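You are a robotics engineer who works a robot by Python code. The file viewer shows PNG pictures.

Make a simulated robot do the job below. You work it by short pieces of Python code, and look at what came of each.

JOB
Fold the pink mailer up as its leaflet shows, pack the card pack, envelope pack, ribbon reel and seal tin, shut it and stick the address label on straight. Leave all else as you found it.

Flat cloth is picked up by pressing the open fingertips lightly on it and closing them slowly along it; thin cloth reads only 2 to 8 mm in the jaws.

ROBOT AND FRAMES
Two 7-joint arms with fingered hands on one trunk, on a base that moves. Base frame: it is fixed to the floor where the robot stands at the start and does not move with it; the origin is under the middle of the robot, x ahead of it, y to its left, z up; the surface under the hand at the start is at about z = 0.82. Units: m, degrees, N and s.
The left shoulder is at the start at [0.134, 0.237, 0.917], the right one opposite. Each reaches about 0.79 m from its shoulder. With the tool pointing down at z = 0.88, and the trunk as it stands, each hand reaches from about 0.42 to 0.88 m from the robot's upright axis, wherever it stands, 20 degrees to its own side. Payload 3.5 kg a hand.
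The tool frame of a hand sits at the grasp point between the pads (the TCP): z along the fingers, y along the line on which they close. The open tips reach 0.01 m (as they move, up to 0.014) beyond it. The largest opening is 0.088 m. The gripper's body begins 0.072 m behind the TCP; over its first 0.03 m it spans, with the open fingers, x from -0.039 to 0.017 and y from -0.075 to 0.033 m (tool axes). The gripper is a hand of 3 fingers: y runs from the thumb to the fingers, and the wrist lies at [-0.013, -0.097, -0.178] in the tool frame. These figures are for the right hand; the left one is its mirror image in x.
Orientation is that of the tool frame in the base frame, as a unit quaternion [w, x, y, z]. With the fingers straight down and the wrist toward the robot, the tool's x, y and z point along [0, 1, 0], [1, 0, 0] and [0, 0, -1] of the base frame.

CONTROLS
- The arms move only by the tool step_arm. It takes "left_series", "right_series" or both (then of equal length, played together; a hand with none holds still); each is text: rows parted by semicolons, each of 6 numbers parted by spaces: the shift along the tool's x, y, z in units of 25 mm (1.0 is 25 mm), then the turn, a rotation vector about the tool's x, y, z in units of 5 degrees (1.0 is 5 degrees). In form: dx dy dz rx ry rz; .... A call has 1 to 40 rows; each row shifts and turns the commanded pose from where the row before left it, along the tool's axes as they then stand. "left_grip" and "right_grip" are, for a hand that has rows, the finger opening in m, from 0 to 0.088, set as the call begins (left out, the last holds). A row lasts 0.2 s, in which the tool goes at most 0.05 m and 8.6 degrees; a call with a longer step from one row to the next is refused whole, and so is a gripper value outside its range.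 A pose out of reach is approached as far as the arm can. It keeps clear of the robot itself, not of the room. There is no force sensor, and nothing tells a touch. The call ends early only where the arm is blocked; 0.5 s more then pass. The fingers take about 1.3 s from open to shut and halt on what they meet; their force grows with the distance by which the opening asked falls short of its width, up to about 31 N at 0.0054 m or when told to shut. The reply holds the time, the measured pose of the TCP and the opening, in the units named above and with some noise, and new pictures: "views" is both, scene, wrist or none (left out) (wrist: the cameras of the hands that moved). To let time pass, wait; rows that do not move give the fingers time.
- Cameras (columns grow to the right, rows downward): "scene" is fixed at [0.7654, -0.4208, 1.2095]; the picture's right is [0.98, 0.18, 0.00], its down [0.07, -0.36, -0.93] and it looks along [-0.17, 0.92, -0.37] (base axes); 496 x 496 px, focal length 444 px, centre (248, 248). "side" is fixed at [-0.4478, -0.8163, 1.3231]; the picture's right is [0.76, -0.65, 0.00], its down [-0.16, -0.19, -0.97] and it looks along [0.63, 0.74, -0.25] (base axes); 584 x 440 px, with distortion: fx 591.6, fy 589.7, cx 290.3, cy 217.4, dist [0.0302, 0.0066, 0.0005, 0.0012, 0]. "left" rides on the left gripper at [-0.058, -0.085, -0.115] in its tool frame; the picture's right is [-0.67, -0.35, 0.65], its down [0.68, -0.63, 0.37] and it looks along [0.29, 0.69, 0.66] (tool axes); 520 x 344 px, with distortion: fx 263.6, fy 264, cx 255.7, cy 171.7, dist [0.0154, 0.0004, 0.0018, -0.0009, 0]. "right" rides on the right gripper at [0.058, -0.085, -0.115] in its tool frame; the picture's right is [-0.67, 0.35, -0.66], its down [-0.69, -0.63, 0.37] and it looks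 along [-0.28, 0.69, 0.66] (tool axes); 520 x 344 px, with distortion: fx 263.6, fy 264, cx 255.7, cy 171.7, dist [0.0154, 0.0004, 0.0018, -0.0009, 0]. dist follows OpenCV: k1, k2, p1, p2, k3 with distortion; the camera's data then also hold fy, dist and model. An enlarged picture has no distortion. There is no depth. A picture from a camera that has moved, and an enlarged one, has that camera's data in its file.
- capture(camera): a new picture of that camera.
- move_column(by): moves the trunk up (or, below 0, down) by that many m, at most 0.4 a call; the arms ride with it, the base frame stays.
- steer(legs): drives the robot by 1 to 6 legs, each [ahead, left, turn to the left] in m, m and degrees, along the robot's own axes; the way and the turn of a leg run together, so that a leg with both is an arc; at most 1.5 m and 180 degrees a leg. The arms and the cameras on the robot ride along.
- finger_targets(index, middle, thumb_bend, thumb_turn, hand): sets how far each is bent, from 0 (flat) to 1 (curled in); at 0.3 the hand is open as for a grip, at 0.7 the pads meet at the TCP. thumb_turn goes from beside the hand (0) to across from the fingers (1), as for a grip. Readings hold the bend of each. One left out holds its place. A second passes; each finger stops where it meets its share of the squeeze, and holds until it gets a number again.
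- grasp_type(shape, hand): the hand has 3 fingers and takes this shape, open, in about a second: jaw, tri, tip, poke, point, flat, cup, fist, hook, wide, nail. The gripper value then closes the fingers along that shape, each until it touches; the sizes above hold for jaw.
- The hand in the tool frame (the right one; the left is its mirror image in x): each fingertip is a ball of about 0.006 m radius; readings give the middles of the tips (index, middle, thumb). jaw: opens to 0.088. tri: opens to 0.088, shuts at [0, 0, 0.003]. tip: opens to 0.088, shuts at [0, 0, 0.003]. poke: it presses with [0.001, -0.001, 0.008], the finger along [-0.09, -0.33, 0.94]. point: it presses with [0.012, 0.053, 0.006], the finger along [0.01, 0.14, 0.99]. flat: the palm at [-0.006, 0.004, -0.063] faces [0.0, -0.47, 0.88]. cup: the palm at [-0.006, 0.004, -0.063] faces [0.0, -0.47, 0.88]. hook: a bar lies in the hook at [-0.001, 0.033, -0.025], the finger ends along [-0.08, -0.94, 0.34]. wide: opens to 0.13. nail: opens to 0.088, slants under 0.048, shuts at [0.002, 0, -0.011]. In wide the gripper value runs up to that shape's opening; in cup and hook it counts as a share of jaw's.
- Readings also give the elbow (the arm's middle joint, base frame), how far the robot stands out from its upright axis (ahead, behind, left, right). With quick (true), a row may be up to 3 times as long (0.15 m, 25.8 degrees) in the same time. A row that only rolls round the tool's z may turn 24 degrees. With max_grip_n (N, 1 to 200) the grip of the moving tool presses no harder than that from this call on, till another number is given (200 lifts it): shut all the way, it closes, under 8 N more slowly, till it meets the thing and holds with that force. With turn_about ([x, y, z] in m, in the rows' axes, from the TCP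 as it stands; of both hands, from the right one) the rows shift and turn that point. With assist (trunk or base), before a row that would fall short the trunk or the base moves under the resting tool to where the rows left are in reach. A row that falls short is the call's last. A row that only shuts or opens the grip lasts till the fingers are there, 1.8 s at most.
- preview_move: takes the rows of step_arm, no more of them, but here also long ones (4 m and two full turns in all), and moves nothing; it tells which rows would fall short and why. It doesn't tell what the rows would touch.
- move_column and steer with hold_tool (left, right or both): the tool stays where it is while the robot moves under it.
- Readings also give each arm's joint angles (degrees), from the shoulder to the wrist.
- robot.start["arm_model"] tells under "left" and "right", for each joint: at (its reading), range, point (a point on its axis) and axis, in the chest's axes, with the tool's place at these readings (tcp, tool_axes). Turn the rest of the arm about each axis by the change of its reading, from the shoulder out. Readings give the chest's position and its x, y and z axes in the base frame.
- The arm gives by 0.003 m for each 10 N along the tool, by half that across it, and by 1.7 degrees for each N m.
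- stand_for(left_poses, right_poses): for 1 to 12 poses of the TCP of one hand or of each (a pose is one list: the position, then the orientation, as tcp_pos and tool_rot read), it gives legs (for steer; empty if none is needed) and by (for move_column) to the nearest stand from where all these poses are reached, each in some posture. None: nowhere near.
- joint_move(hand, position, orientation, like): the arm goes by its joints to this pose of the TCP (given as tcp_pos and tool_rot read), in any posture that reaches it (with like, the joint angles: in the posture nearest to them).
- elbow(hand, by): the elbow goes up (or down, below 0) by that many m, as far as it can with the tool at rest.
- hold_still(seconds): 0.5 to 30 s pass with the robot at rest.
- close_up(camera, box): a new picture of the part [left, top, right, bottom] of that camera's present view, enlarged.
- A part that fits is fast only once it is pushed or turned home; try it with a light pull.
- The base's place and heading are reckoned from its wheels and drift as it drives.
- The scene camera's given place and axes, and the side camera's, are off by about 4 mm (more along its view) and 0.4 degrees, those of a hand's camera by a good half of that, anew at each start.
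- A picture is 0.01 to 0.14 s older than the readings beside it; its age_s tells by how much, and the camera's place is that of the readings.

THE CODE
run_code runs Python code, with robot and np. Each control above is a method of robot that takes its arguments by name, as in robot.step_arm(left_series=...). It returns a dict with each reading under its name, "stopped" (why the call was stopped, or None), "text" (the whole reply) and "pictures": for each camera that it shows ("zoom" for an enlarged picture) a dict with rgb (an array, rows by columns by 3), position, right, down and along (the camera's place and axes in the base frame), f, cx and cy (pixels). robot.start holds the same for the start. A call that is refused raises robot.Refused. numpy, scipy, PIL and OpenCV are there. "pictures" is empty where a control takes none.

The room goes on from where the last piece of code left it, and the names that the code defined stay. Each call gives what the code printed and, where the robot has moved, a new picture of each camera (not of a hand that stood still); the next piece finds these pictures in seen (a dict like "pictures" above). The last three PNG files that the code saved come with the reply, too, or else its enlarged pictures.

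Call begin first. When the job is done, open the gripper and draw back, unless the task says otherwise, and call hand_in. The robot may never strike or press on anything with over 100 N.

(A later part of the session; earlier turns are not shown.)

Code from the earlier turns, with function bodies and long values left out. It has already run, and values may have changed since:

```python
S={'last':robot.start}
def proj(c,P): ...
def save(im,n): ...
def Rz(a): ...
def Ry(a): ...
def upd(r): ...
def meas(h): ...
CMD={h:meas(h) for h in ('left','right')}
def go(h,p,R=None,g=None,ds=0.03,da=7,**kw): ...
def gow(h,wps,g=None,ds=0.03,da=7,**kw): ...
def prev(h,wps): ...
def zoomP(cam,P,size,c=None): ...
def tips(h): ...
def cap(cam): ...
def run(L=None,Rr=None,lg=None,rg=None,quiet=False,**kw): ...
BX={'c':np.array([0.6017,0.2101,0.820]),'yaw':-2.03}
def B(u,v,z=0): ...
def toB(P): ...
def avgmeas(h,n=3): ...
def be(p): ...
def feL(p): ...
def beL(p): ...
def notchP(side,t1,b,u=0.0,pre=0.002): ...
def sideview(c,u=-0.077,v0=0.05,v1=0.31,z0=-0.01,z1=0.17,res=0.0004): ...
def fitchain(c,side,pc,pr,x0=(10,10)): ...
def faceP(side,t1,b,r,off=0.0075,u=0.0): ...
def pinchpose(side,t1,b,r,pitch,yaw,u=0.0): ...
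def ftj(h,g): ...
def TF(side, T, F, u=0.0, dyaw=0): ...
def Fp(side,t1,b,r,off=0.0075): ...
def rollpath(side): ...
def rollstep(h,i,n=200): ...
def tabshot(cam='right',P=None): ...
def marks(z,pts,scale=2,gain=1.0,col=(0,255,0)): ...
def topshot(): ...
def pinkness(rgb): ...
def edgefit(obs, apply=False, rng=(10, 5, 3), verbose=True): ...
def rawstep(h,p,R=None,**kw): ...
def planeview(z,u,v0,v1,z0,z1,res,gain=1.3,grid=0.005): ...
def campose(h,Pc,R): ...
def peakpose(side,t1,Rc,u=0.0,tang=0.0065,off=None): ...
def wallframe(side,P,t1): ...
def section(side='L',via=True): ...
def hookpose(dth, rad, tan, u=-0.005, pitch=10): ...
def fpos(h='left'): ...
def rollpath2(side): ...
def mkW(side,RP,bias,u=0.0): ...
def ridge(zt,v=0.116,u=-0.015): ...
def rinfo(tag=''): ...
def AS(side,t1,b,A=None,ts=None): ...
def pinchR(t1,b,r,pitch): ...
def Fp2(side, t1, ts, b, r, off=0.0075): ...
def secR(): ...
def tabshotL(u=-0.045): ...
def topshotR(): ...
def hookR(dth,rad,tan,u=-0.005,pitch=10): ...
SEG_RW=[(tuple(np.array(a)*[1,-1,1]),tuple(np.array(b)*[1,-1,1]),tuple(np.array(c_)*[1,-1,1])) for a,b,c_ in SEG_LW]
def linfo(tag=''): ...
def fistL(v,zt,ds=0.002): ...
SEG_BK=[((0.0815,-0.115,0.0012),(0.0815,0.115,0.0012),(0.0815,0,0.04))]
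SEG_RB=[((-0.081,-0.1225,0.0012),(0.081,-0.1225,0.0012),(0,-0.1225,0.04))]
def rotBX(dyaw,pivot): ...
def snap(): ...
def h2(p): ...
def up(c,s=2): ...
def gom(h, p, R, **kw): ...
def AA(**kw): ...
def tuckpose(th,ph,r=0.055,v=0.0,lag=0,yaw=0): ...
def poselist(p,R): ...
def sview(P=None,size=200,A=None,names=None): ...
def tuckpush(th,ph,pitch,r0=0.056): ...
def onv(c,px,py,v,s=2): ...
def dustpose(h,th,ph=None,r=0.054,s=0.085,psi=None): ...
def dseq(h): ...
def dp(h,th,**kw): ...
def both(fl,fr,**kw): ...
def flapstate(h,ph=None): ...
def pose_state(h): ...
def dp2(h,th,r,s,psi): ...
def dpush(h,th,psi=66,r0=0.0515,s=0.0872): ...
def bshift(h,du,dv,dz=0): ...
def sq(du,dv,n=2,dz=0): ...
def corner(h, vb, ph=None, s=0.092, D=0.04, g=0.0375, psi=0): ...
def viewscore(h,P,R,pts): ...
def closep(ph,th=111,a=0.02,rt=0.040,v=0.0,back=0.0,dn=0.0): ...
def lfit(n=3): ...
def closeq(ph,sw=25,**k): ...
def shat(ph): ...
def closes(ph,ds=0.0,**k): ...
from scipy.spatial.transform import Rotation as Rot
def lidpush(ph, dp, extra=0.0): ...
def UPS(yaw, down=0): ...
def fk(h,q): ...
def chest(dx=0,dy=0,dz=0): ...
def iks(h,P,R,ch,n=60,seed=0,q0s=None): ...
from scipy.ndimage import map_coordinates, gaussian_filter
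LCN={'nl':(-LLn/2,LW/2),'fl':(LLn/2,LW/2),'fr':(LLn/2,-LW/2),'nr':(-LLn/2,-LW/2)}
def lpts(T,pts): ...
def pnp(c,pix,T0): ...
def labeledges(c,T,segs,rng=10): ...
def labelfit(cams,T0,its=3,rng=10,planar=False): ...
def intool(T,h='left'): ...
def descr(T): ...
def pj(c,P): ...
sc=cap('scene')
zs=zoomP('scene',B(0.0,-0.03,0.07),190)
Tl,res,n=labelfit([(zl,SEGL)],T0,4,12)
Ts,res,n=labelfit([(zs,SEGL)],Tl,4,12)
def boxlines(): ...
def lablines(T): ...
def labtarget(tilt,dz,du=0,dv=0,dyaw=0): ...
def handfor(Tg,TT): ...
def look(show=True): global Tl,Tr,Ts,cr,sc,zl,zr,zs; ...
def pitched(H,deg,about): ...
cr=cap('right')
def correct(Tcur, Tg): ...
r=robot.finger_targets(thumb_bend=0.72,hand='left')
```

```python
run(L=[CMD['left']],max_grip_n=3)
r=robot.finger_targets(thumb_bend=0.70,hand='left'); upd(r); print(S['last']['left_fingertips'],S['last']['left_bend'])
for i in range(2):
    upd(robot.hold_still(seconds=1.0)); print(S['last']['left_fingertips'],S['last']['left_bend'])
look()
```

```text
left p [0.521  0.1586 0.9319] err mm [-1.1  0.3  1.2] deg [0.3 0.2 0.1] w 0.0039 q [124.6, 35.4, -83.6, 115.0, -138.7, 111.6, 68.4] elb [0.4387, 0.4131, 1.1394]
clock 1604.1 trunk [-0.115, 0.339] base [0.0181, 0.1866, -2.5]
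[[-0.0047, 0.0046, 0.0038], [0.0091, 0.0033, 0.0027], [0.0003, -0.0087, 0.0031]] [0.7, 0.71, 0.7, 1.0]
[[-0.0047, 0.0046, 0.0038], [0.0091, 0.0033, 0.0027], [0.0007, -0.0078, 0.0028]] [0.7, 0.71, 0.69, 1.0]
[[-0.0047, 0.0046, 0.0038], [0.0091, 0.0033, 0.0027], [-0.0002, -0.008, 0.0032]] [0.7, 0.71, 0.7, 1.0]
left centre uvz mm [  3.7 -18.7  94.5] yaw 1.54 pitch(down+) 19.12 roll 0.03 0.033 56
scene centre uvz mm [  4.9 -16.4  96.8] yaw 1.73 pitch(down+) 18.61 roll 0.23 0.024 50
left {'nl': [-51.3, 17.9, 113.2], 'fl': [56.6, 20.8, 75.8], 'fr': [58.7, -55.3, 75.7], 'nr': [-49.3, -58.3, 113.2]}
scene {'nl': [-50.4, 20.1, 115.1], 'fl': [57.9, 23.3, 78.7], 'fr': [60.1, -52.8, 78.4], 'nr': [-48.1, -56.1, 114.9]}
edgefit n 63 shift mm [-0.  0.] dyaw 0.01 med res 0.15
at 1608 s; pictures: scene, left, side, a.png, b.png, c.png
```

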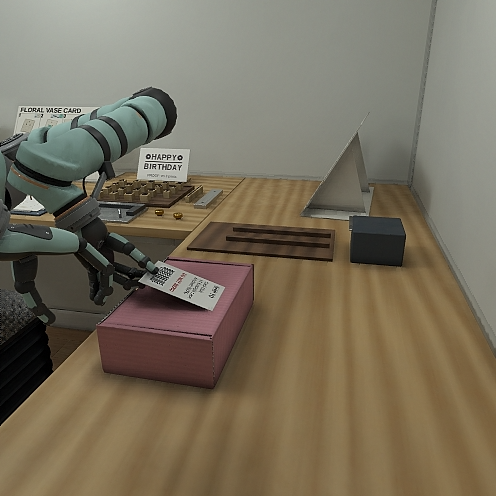

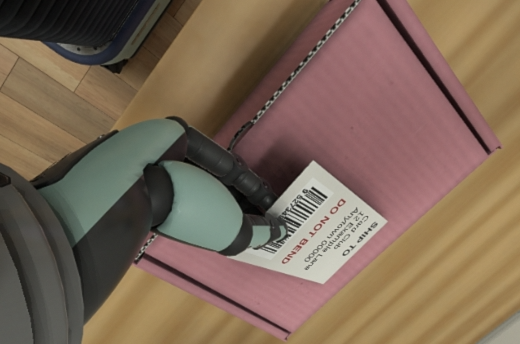

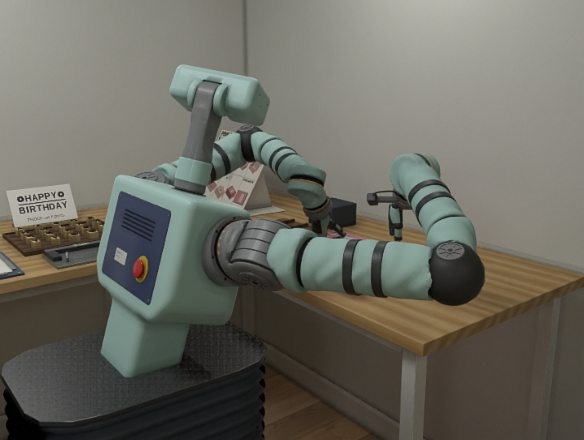

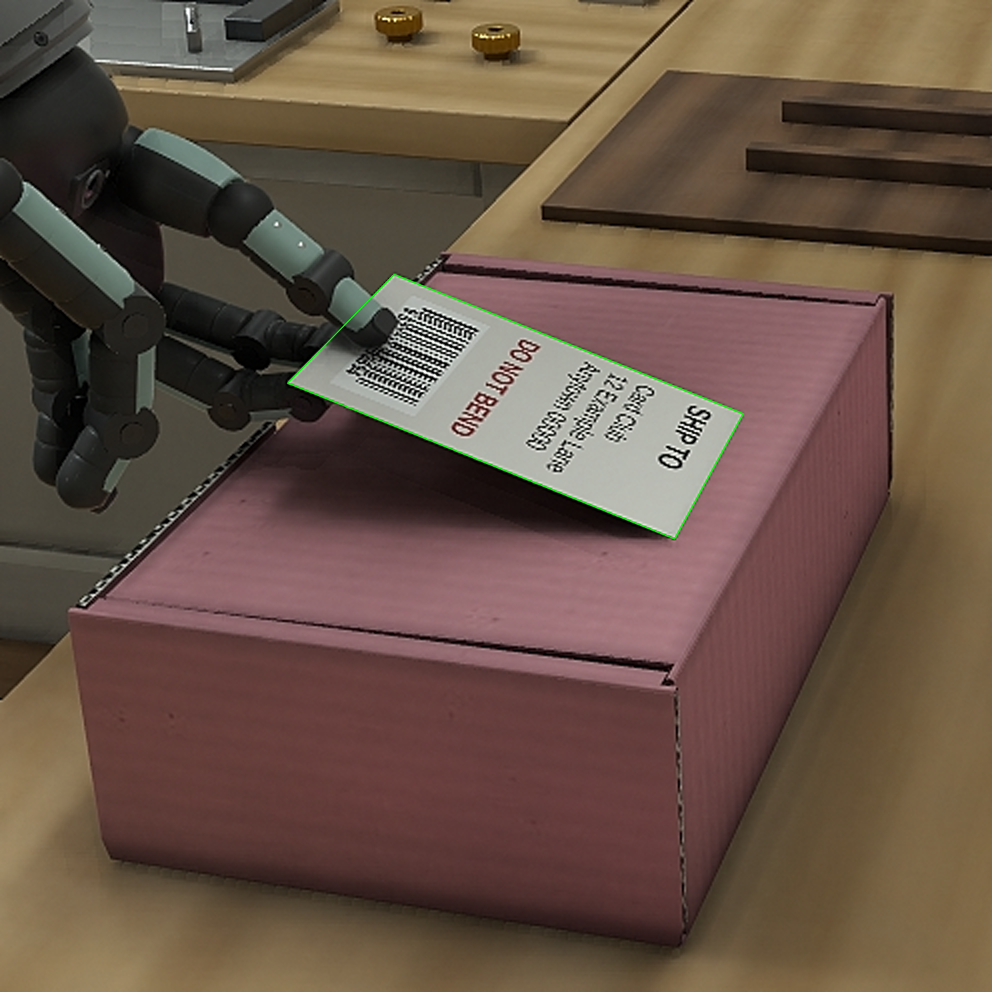

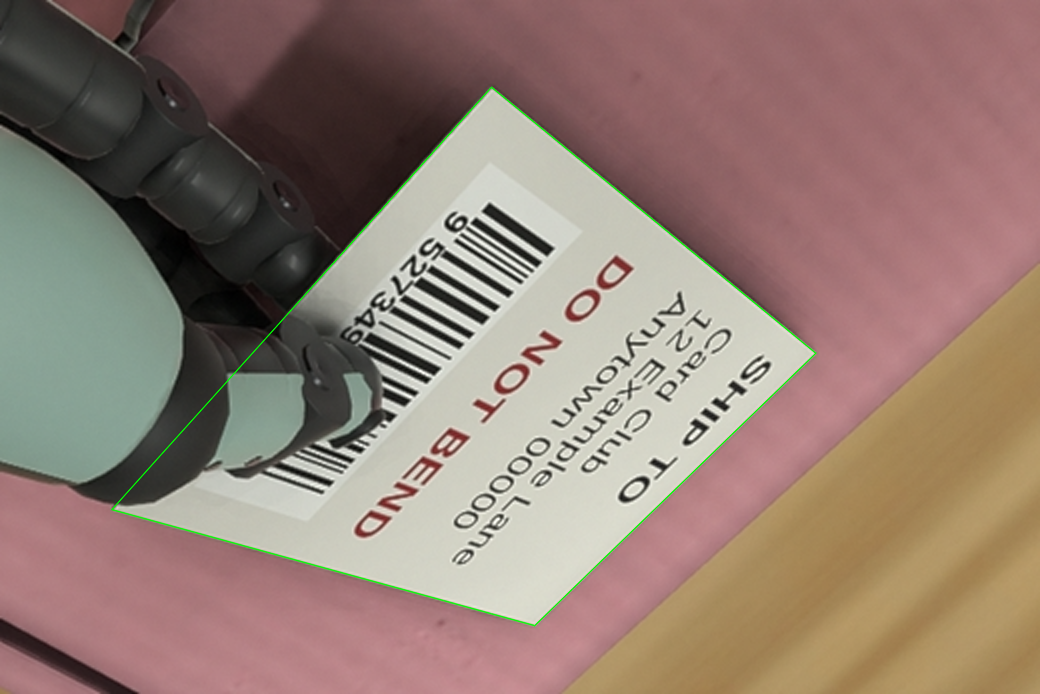

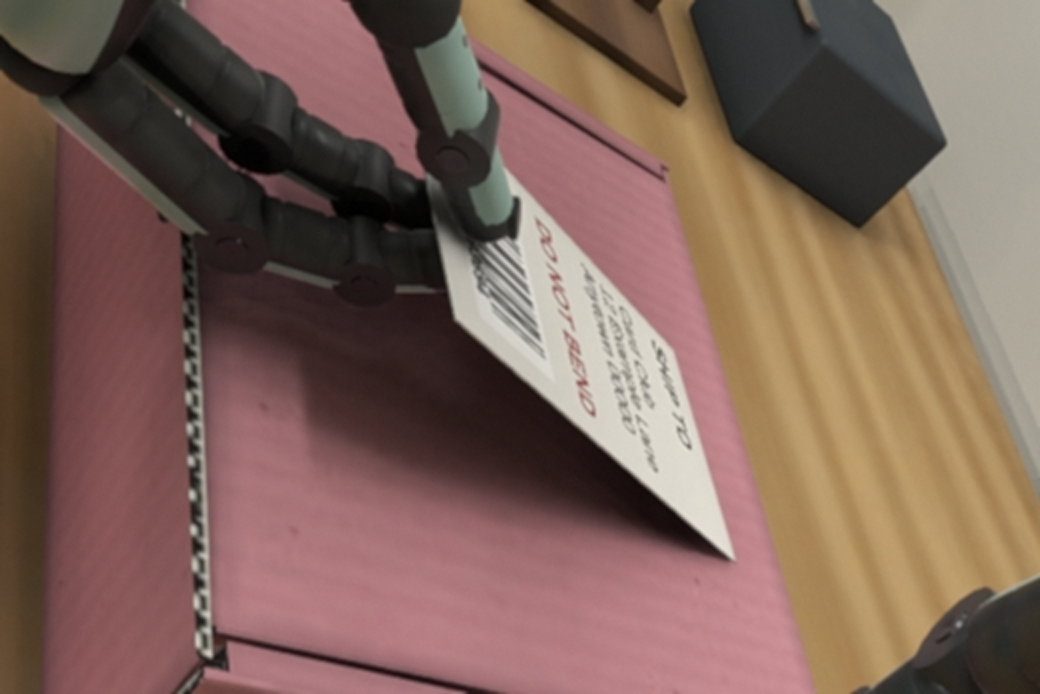

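```python
def Tmix():
    # left-camera fit, moved by its known offset to the scene camera's frame, averaged with the scene fit
    off=Rz(BX['yaw'])@np.array([0.0013,0.0016,0.0027])
    return ((Tl[0]+off+Ts[0])/2,Rot.from_matrix([Tl[1],Ts[1]]).mean().as_matrix())
Tc=Tmix(); print(descr(Tc))
TT=intool(Tl)
H=correct(Tc,labtarget(18.8,0.0002,du=0,dv=-0.0007,dyaw=-0.3))
print((H[0]-CMD['left'][0])*1000)
go('left',H[0],H[1],ds=0.001,da=0.5)
look(False); print(descr(Tmix()))
```

```text
centre uvz mm [  4.9 -16.8  97. ] yaw 1.64 pitch(down+) 18.86 roll 0.13
[-0.1206 -1.9693  0.6018]
left p [0.5209 0.1567 0.9313] err mm [-1.   0.4  0. ] deg [ 0.3  0.4 -0.3] w 0.0 q [124.3, 35.9, -83.3, 115.7, -138.7, 110.4, 67.4] elb [0.439, 0.416, 1.1395]
clock 1608.9 trunk [-0.115, 0.339] base [0.0181, 0.1866, -2.5]
left centre uvz mm [  3.4 -22.8  95.1] yaw 0.50 pitch(down+) 19.21 roll 0.06 0.019 56
scene centre uvz mm [  4.8 -19.9  97. ] yaw 0.65 pitch(down+) 18.76 roll 0.23 0.025 50
left {'nl': [-50.9, 14.9, 113.9], 'fl': [57.0, 15.8, 76.3], 'fr': [57.7, -60.4, 76.2], 'nr': [-50.2, -61.3, 113.8]}
scene {'nl': [-49.7, 17.6, 115.6], 'fl': [58.6, 18.8, 78.8], 'fr': [59.3, -57.4, 78.5], 'nr': [-48.9, -58.6, 115.3]}
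edgefit n 61 shift mm [-0.1 -0. ] dyaw 0.03 med res 0.14
centre uvz mm [  4.8 -20.5  97.4] yaw 0.57 pitch(down+) 18.98 roll 0.15
at 1609 s; pictures: scene, side, 2641_zoom.png, 2644_zoom.png, 2645_zoom.png
```

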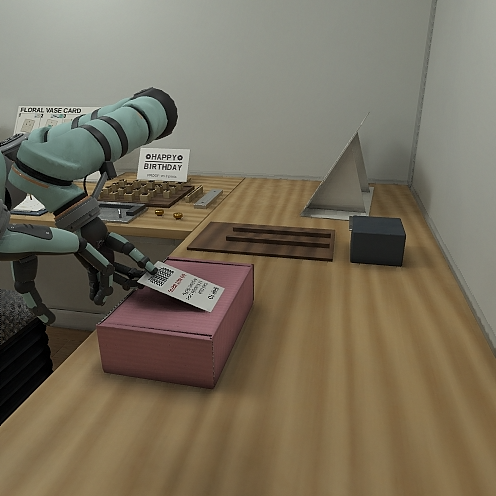

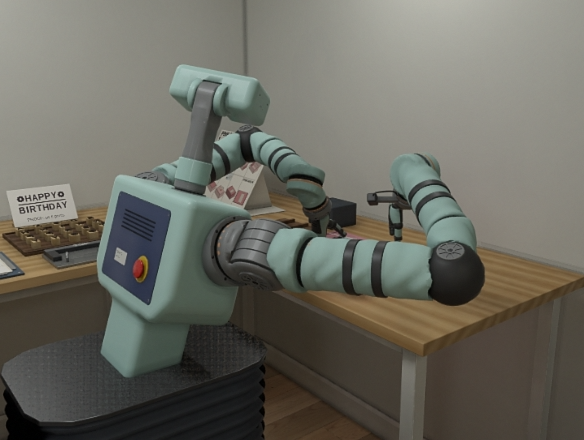

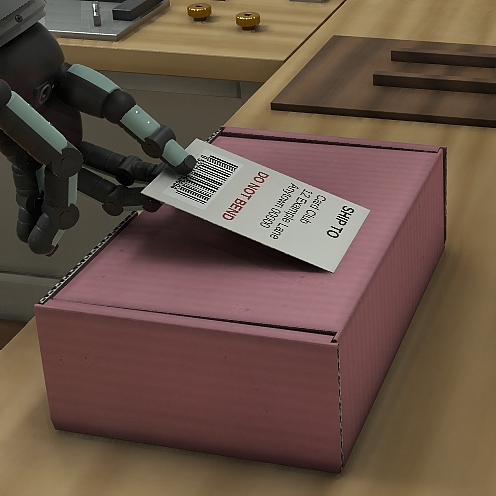

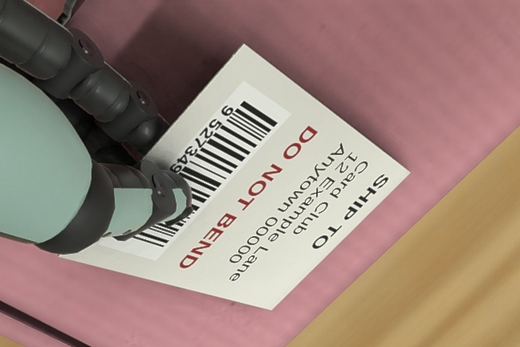

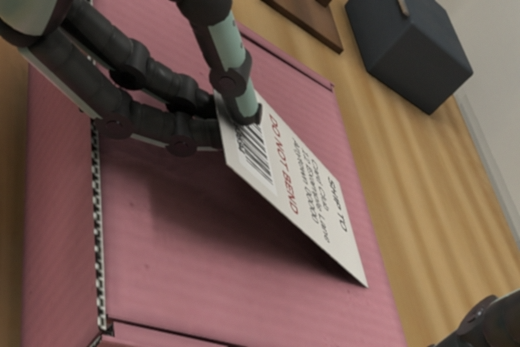

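```python
p,R=CMD['left']
go('left',p+Rz(BX['yaw'])@np.array([0,0.0003,0]),Rz(-1.0)@R,ds=0.001,da=0.4)
r=robot.finger_targets(thumb_bend=0.5,hand='left'); upd(r)
upd(robot.hold_still(seconds=1.0))
TT=intool(Tl)
look(); print(descr(Tmix()))
print(S['last']['left_fingertips'],S['last']['left_bend'])
print([np.round(toB(t)*1000,1) for t in tips('left')])
```

```text
left p [0.5211 0.1569 0.9318] err mm [-0.9  0.3  0.5] deg [ 0.1 -0.1  0.1] w 0.0 q [124.2, 36.4, -83.3, 116.4, -139.2, 109.9, 67.2] elb [0.4398, 0.4179, 1.1415]
clock 1610.1 trunk [-0.115, 0.339] base [0.0181, 0.1866, -2.5]
left centre uvz mm [  4.  -22.4  94.6] yaw -0.31 pitch(down+) 19.53 roll 0.14 0.015 56
scene centre uvz mm [  5.7 -21.6  98.1] yaw -0.07 pitch(down+) 19.03 roll 0.17 0.013 47
left {'nl': [-49.6, 16.0, 113.8], 'fl': [58.1, 15.4, 75.6], 'fr': [57.6, -60.8, 75.4], 'nr': [-50.1, -60.2, 113.6]}
scene {'nl': [-48.3, 16.6, 116.9], 'fl': [59.8, 16.4, 79.6], 'fr': [59.6, -59.8, 79.4], 'nr': [-48.4, -59.6, 116.7]}
edgefit n 62 shift mm [0. 0.] dyaw -0.01 med res 0.19
centre uvz mm [  5.5 -21.2  97.7] yaw -0.19 pitch(down+) 19.28 roll 0.16
[[-0.0047, 0.0046, 0.0038], [0.0091, 0.0033, 0.0027], [0.0001, -0.0155, 0.0038]] [0.7, 0.71, 0.69, 1.0]
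[array([-44. , -18. , 106.6]), array([-45.3, -31.8, 106.7]), array([-37.1, -25.1, 124.7])]
at 1612 s; pictures: scene, left, side, a.png, b.png, c.png
```

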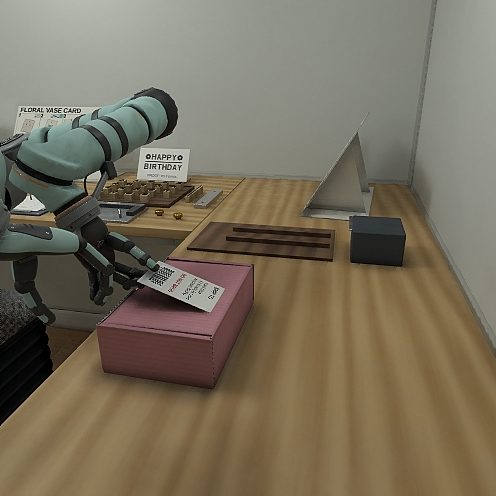

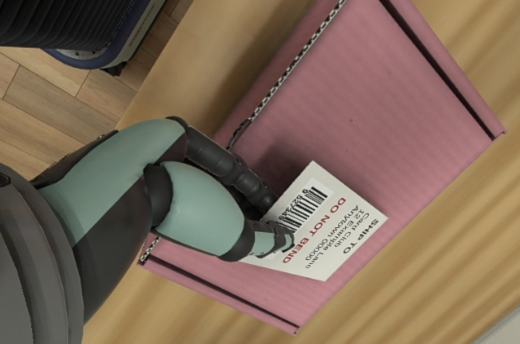

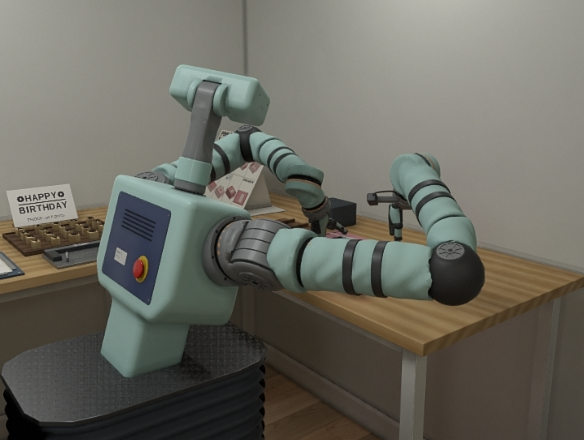

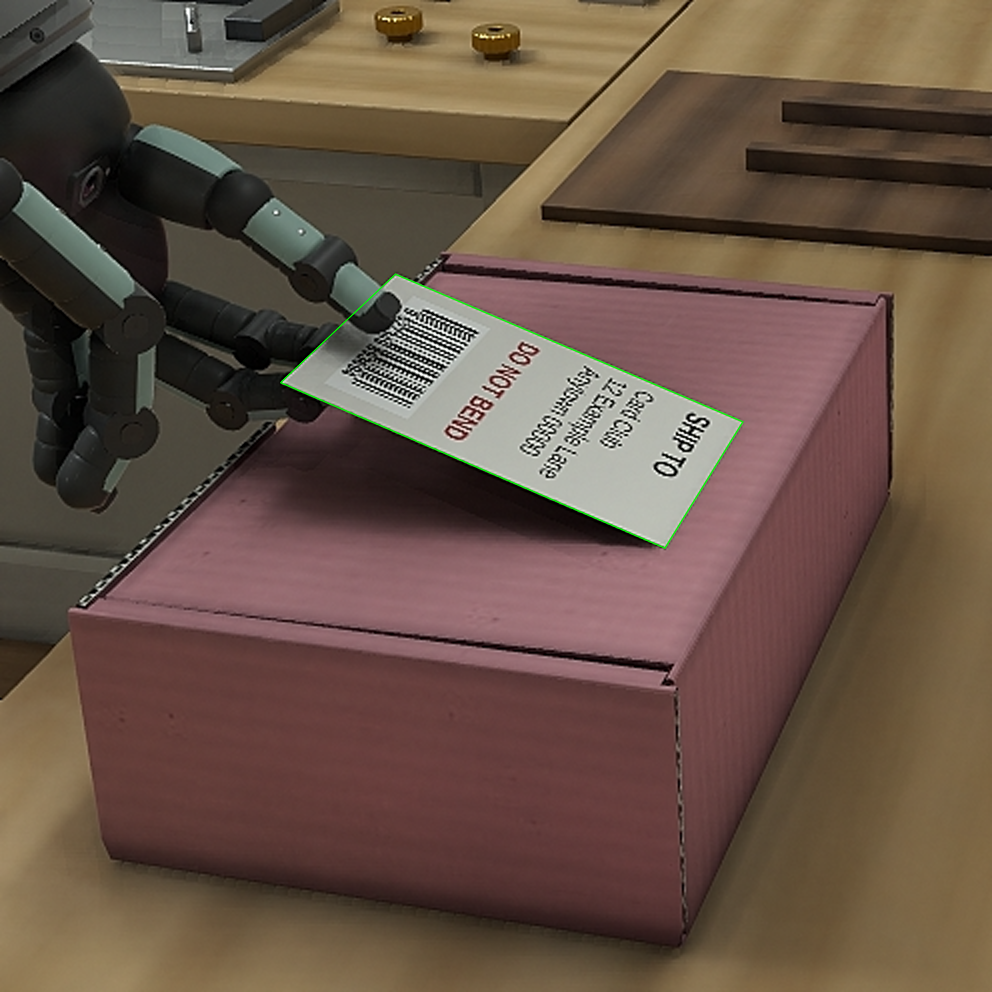

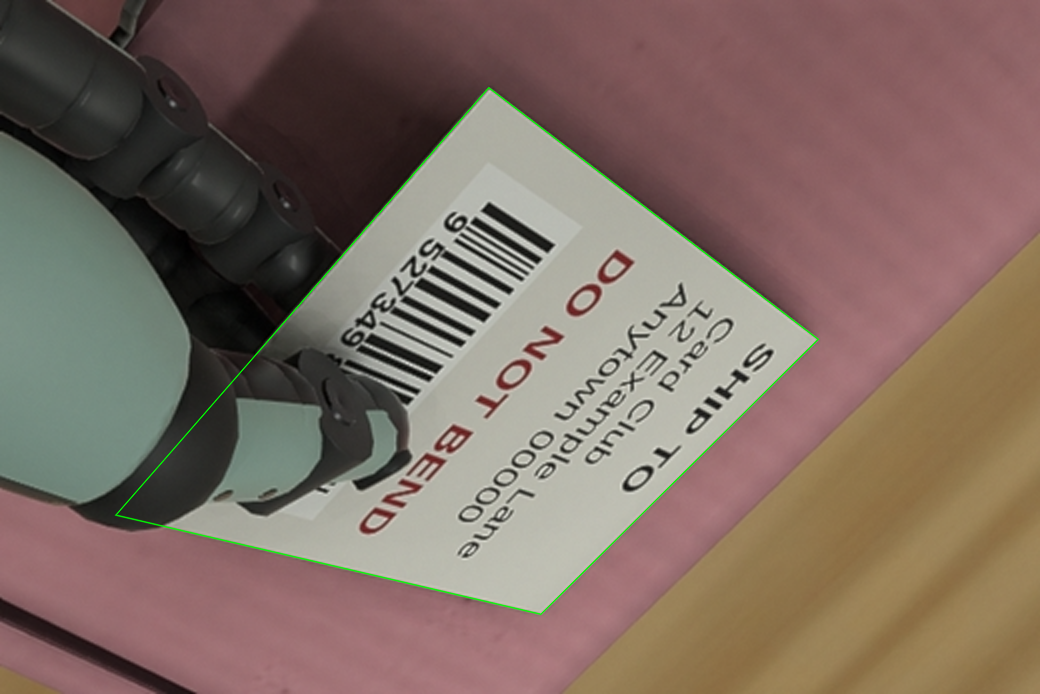

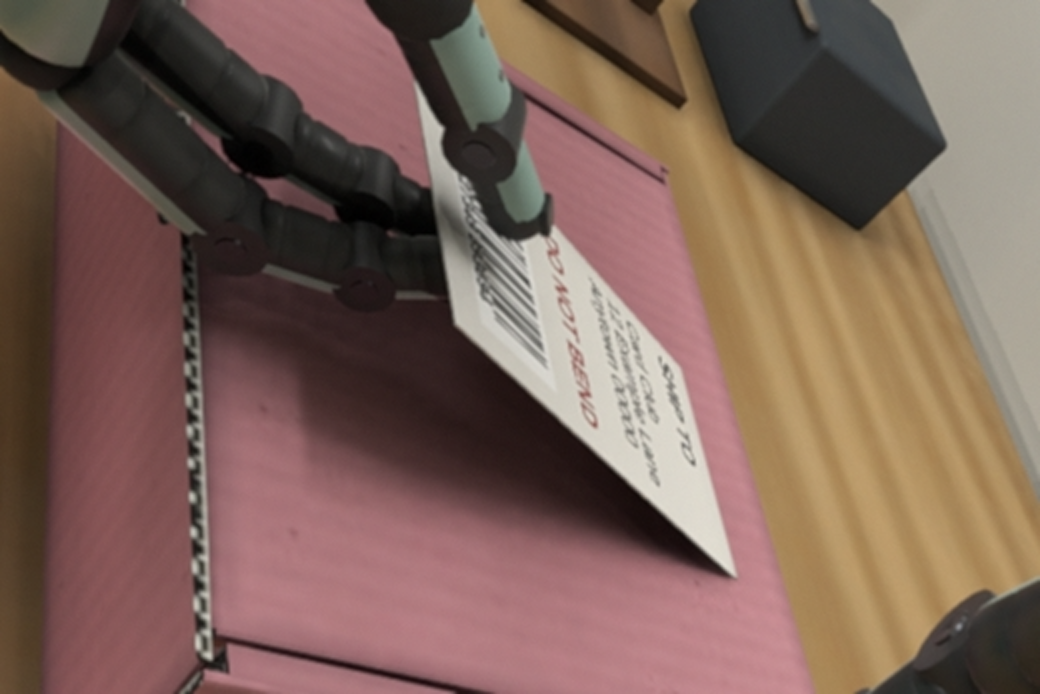

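```python
tp=np.mean(tips('left')[:2],0); p0,R0=CMD['left']; pm,Rm=meas('left')
tloc=Rm.T@(tp-pm)                       # fingertip middle in tool frame
tc=p0+R0@tloc
def armpose(dpitch,du,dz,dv=0):
    R=Rz(BX['yaw'])@Ry(dpitch)@Rz(-BX['yaw'])@R0
    return (tc+Rz(BX['yaw'])@np.array([du,dv,dz])-R@tloc,R)
wp=[armpose(6,-0.0012,-0.002),armpose(12,-0.004,-0.007)]
r=prev('left',wp+[armpose(20,-0.006,-0.012),armpose(20,-0.04,-0.012)])
gow('left',wp,ds=0.001,da=1.2)
def look2(show=True):
    global TT
    TT=intool((Tl[0],Tl[1])); look(show); print(descr(Tmix()))
look2()
print([np.round(toB(t)*1000,1) for t in tips('left')])
```

```text
every row is in reach
left fingertips at the last pose, as now bent (base frame): [[0.483, 0.164, 0.915], [0.483, 0.15, 0.915], [0.496, 0.156, 0.929]]
left p [0.5185 0.1565 0.9262] err mm [-0.5 -0.3  1.7] deg [0.1 0.  0.3] w 0.016 q [121.5, 37.1, -79.2, 110.1, -128.2, 109.6, 58.7] elb [0.4402, 0.4263, 1.1319]
clock 1615.0 trunk [-0.115, 0.339] base [0.0181, 0.1866, -2.5]
left centre uvz mm [  8.9 -21.8  87.3] yaw -0.19 pitch(down+) 19.34 roll -0.06 0.019 44
scene centre uvz mm [ 34.3 -60.8 111.9] yaw 0.26 pitch(down+) 15.23 roll -2.38 0.099 52
left {'nl': [-44.9, 16.4, 106.2], 'fl': [62.9, 16.1, 68.4], 'fr': [62.7, -60.1, 68.4], 'nr': [-45.1, -59.8, 106.3]}
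scene {'nl': [-21.4, -23.0, 125.3], 'fl': [88.9, -22.5, 95.3], 'fr': [90.1, -98.7, 98.4], 'nr': [-20.2, -99.1, 128.4]}
edgefit n 62 shift mm [-0.  -0.1] dyaw 0.02 med res 0.17
centre uvz mm [ 22.3 -40.5 100.9] yaw 0.01 pitch(down+) 17.28 roll -1.22
[array([-47.7, -18.5, 100.7]), array([-48.9, -32.4, 101.1]), array([-32.1, -28.9, 125. ])]
at 1615 s; pictures: scene, left, side, a.png, b.png, c.png
```

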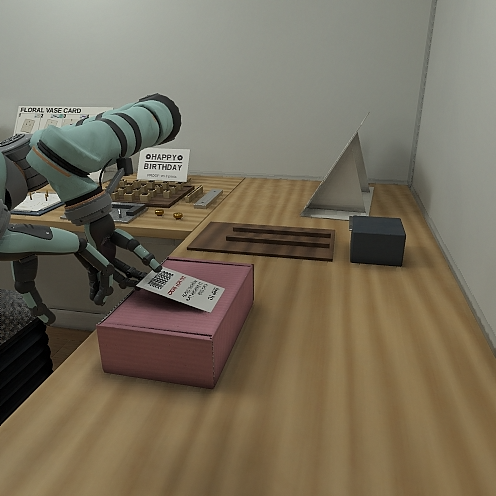

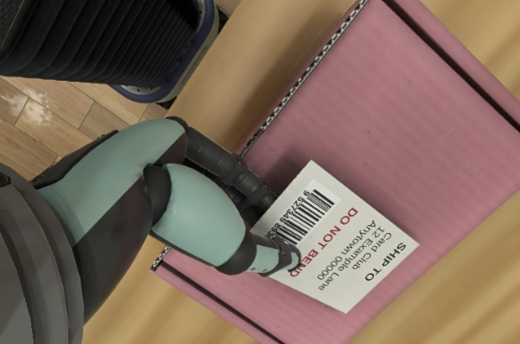

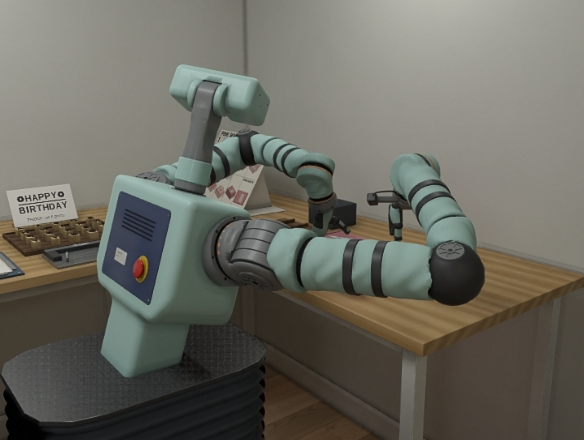

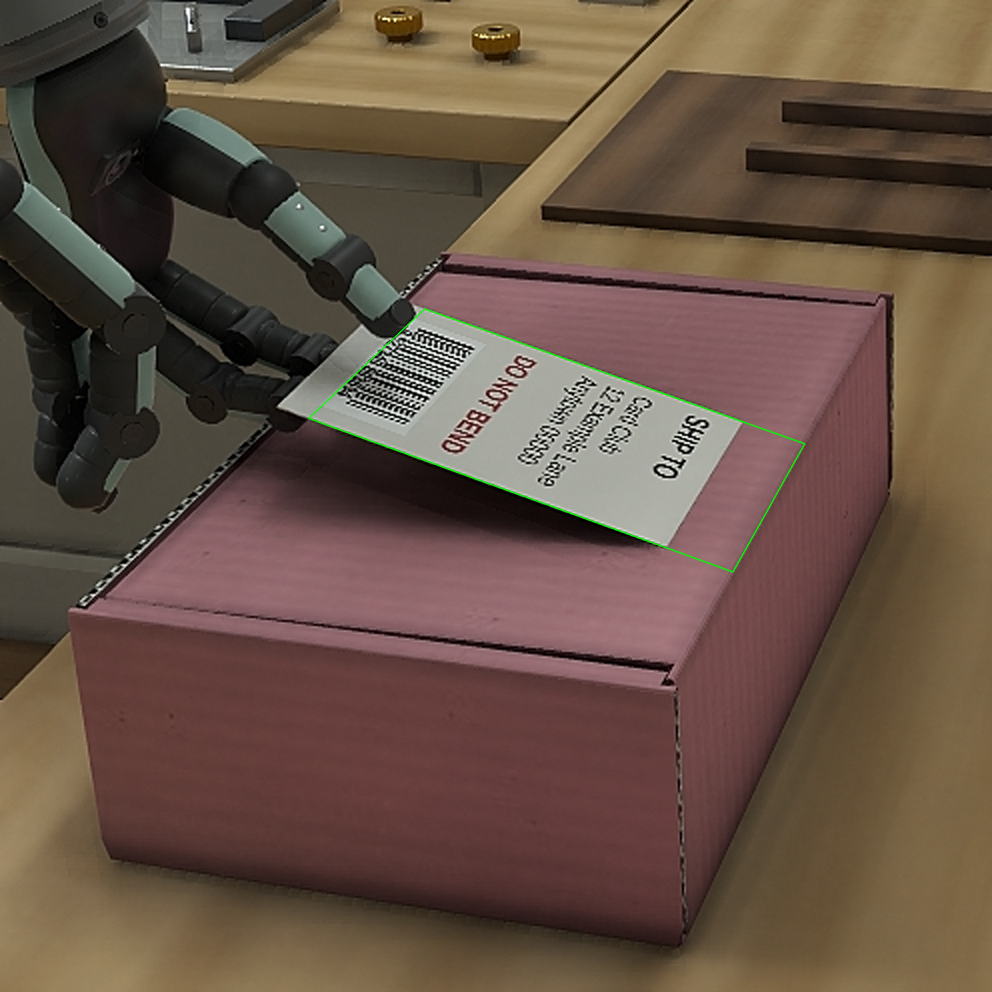

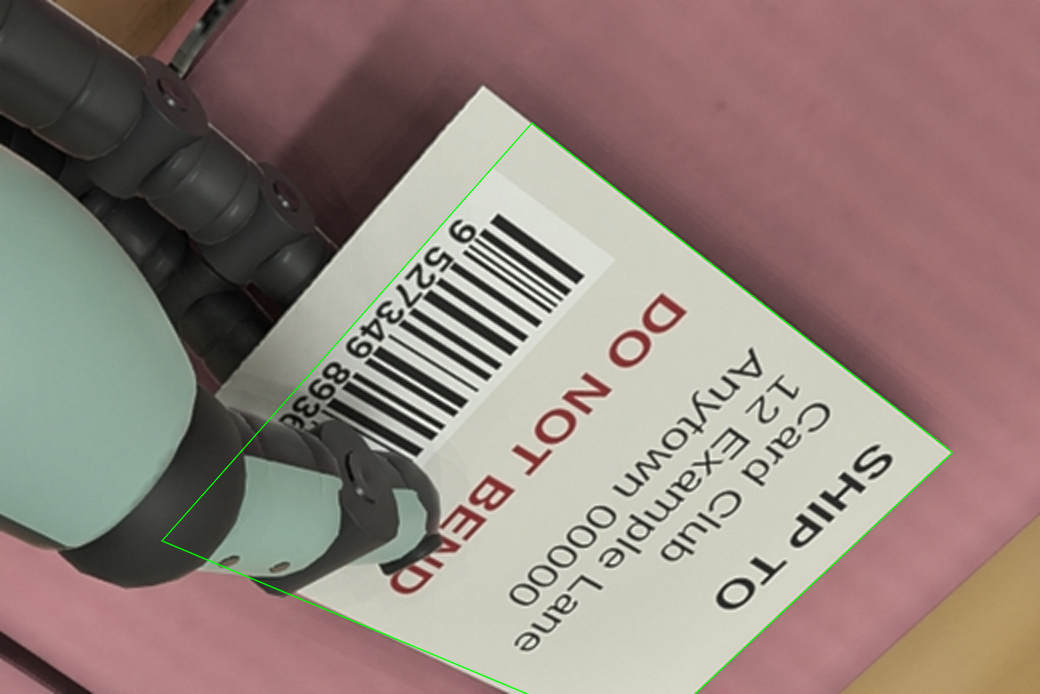

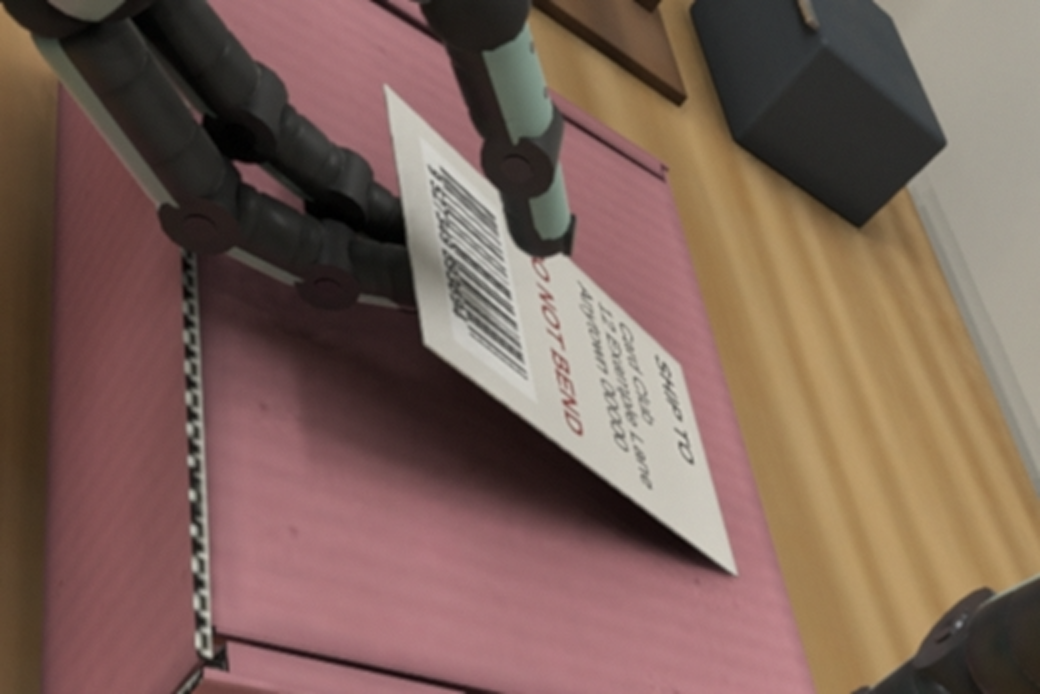

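```python
SEGA=[('nl','fl',0.04,0.96),('fl','fr',0.05,0.95),('fr','nr',0.04,0.96),('nl','nr',0.05,0.95)]
def edgescore(c,T,segs=SEGA):
    im=c['rgb'].astype(float)[:,:,1]; s=0
    ctr=pj(c,T[0])
    for a,b,t0,t1 in segs:
        A_,B_=np.array(LCN[a]),np.array(LCN[b]); P=proj(c,lpts(T,[A_+(B_-A_)*t for t in np.linspace(t0,t1,16)]))
        d=P[-1]-P[0]; d/=np.linalg.norm(d); n=np.array([-d[1],d[0]]); n=n if n@(P[0]-ctr)>0 else -n
        f=lambda Q: map_coordinates(im,[Q[:,1],Q[:,0]],order=1,mode='nearest')
        s+=np.clip(f(P-3*n)-f(P+3*n),0,60).sum()
    return s
FE=dict(du=0.0003,dv=-0.0012,dyaw=-0.1)
def look3(show=True,box=190):
    global sc,zs,zr,cr,Ts,Tr
    sc=cap('scene'); zs=zoomP('scene',B(0.0,-0.03,0.07),box); cr=cap('right'); zr=zoomP('right',B(-0.01,-0.02,0.09),220,cr)
    c=[(edgescore(zs,labtarget(t,0,FE['du']+du,FE['dv'],FE['dyaw'])),t,du) for t in np.arange(0,21,1.0) for du in np.arange(-0.008,0.0081,0.002)]
    _,t,du=max(c)
    Ts,res,n=labelfit([(zs,SEGA)],labtarget(t,0,FE['du']+du,FE['dv'],FE['dyaw']),4,8)
    print('scene',descr(Ts),round(res,3),n); print({k:np.round(toB(lpts(Ts,[LCN[k]])[0])*1000,1).tolist() for k in LCN})
    edgefit([(zs,SEG_BK+SEG_RB+SEG_RW)])
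    if show: save(marks(zs,lablines(Ts),2),'a.png'); save(marks(zr,[],2),'c.png')
look3()
```

```text
scene centre uvz mm [  4.5 -21.1  94.1] yaw 0.02 pitch(down+) 15.06 roll 0.13 0.034 52
{'nl': [-50.7, 17.0, 109.0], 'fl': [59.7, 17.0, 79.3], 'fr': [59.7, -59.2, 79.2], 'nr': [-50.7, -59.2, 108.9]}
edgefit n 60 shift mm [-0.   0.1] dyaw 0.01 med res 0.24
at 1615 s; pictures: a.png, c.png
```

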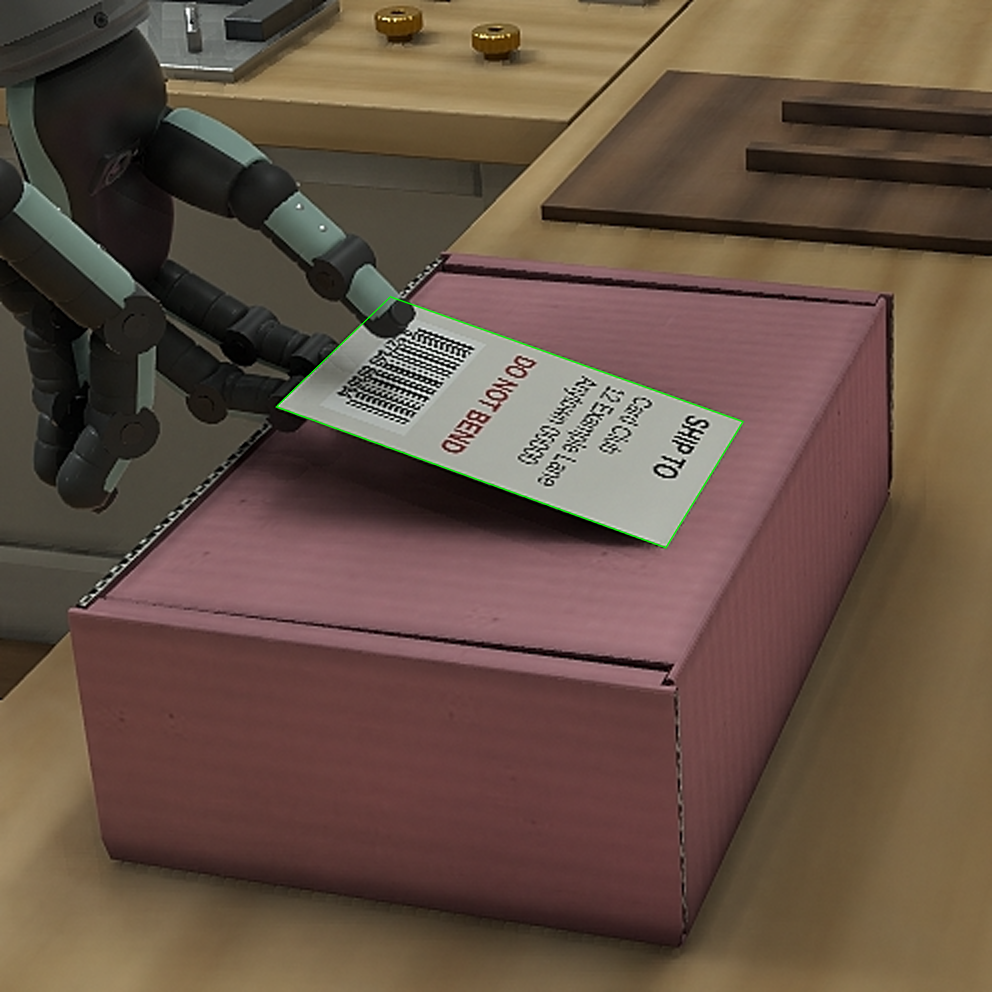

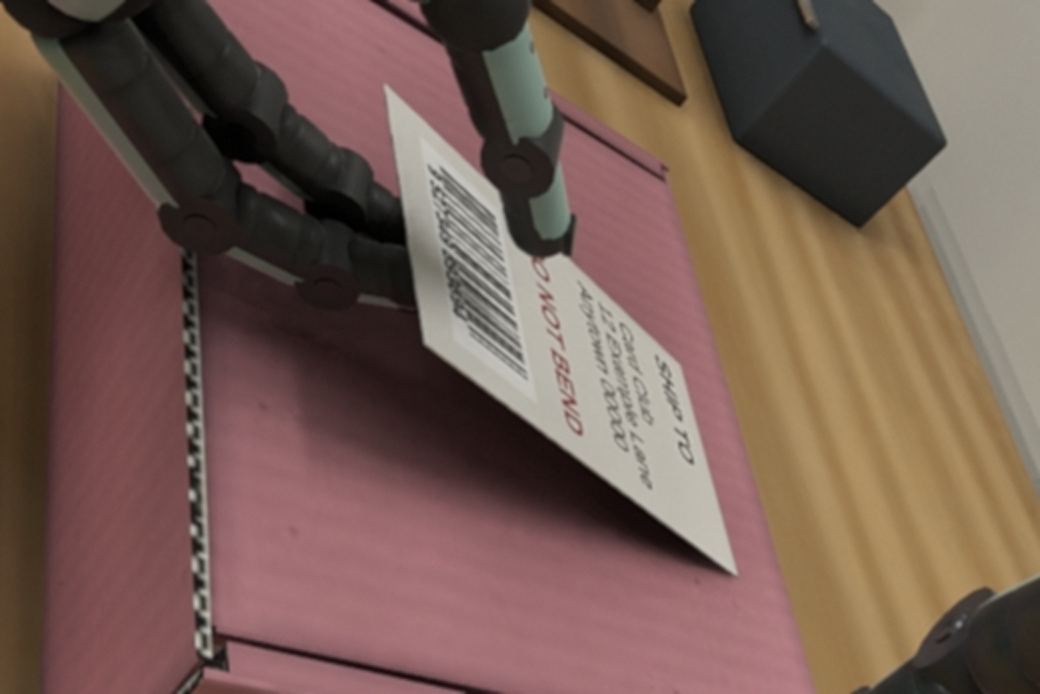

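```python
wp=[armpose(17,-0.0052,-0.010),armpose(23,-0.0068,-0.0145)]
gow('left',wp,ds=0.001,da=1.2)
look3()
print([np.round(toB(t)*1000,1) for t in tips('left')])
```

```text
left p [0.5168 0.1569 0.9169] err mm [-0.5  0.1 -0.1] deg [ 0.1 -0.2  0. ] w 0.0173 q [119.6, 36.6, -77.3, 103.3, -119.5, 110.8, 50.9] elb [0.4472, 0.4252, 1.123]
clock 1617.5 trunk [-0.115, 0.339] base [0.0181, 0.1866, -2.5]
scene centre uvz mm [  3.6 -21.2  90. ] yaw 0.38 pitch(down+) 10.83 roll 0.09 0.016 54
{'nl': [-52.7, 16.5, 100.8], 'fl': [59.5, 17.3, 79.3], 'fr': [60.0, -58.9, 79.1], 'nr': [-52.2, -59.7, 100.6]}
edgefit n 62 shift mm [-0.  0.] dyaw 0.0 med res 0.17
[array([-50.5, -18.2,  91.3]), array([-51.6, -32. ,  91.9]), array([-29. , -28.6, 113.2])]
at 1618 s; pictures: scene, left, side, a.png, c.png
```

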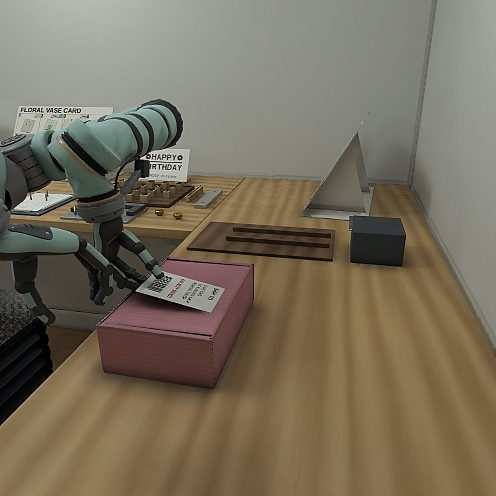

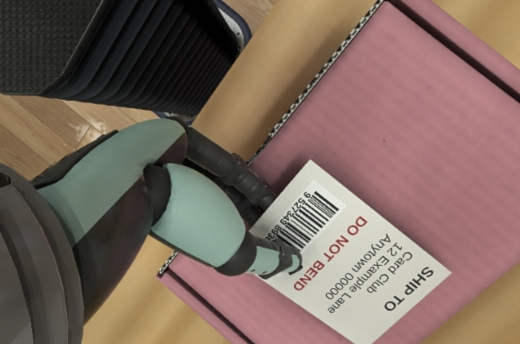

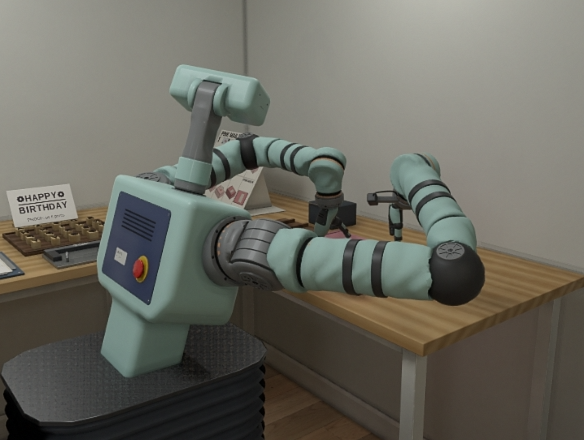

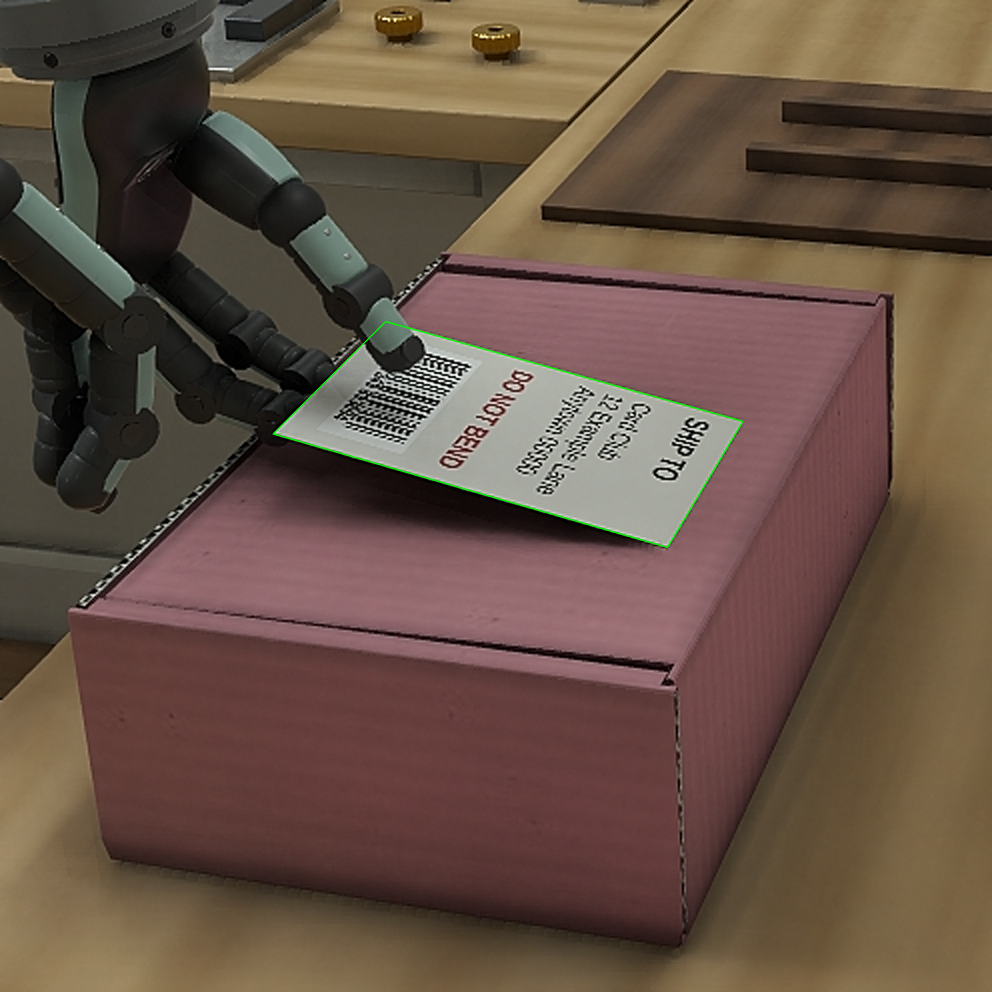

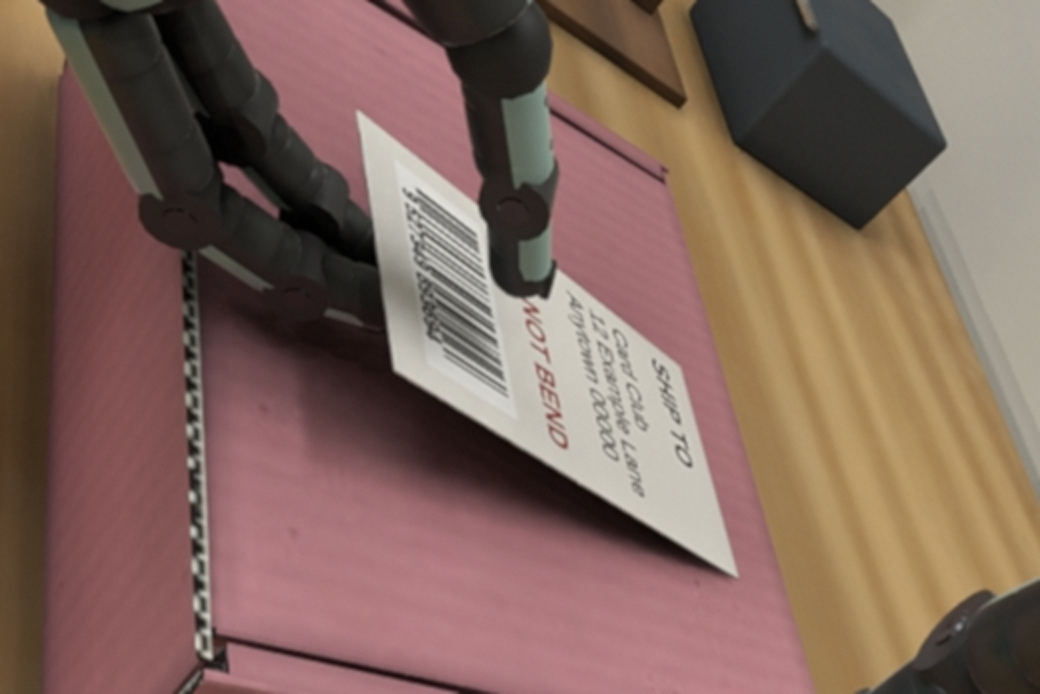

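```python
wp=[armpose(29,-0.0077,-0.0162,0.0004),armpose(36,-0.0088,-0.0182,0.0007)]
r=prev('left',wp+[armpose(36,-0.04,-0.0182)])
if 'every row' in r['text']:
    gow('left',wp,ds=0.001,da=1.2)
    look3()
    print([np.round(toB(t)*1000,1) for t in tips('left')])
```

```text
every row is in reach
left fingertips at the last pose, as now bent (base frame): [[0.482, 0.164, 0.909], [0.482, 0.15, 0.909], [0.508, 0.152, 0.925]]
left p [0.515  0.1565 0.9135] err mm [-1.5 -1.1  0.5] deg [-0.  -0.1 -0.1] w 0.0173 q [118.2, 35.4, -76.6, 93.7, -110.1, 114.5, 40.2] elb [0.4471, 0.4209, 1.1111]
clock 1620.1 trunk [-0.115, 0.339] base [0.0181, 0.1866, -2.5]
scene centre uvz mm [  5.2 -21.5  87.5] yaw 0.51 pitch(down+) 8.33 roll 0.16 0.052 56
{'nl': [-51.7, 16.1, 95.9], 'fl': [61.4, 17.1, 79.4], 'fr': [62.0, -59.1, 79.2], 'nr': [-51.1, -60.1, 95.7]}
edgefit n 61 shift mm [-0.  0.] dyaw -0.02 med res 0.17
[array([-53.5, -18.7,  88.1]), array([-54.5, -32.5,  89. ]), array([-27.7, -29.1, 104.5])]
at 1620 s; pictures: scene, left, side, a.png, c.png
```

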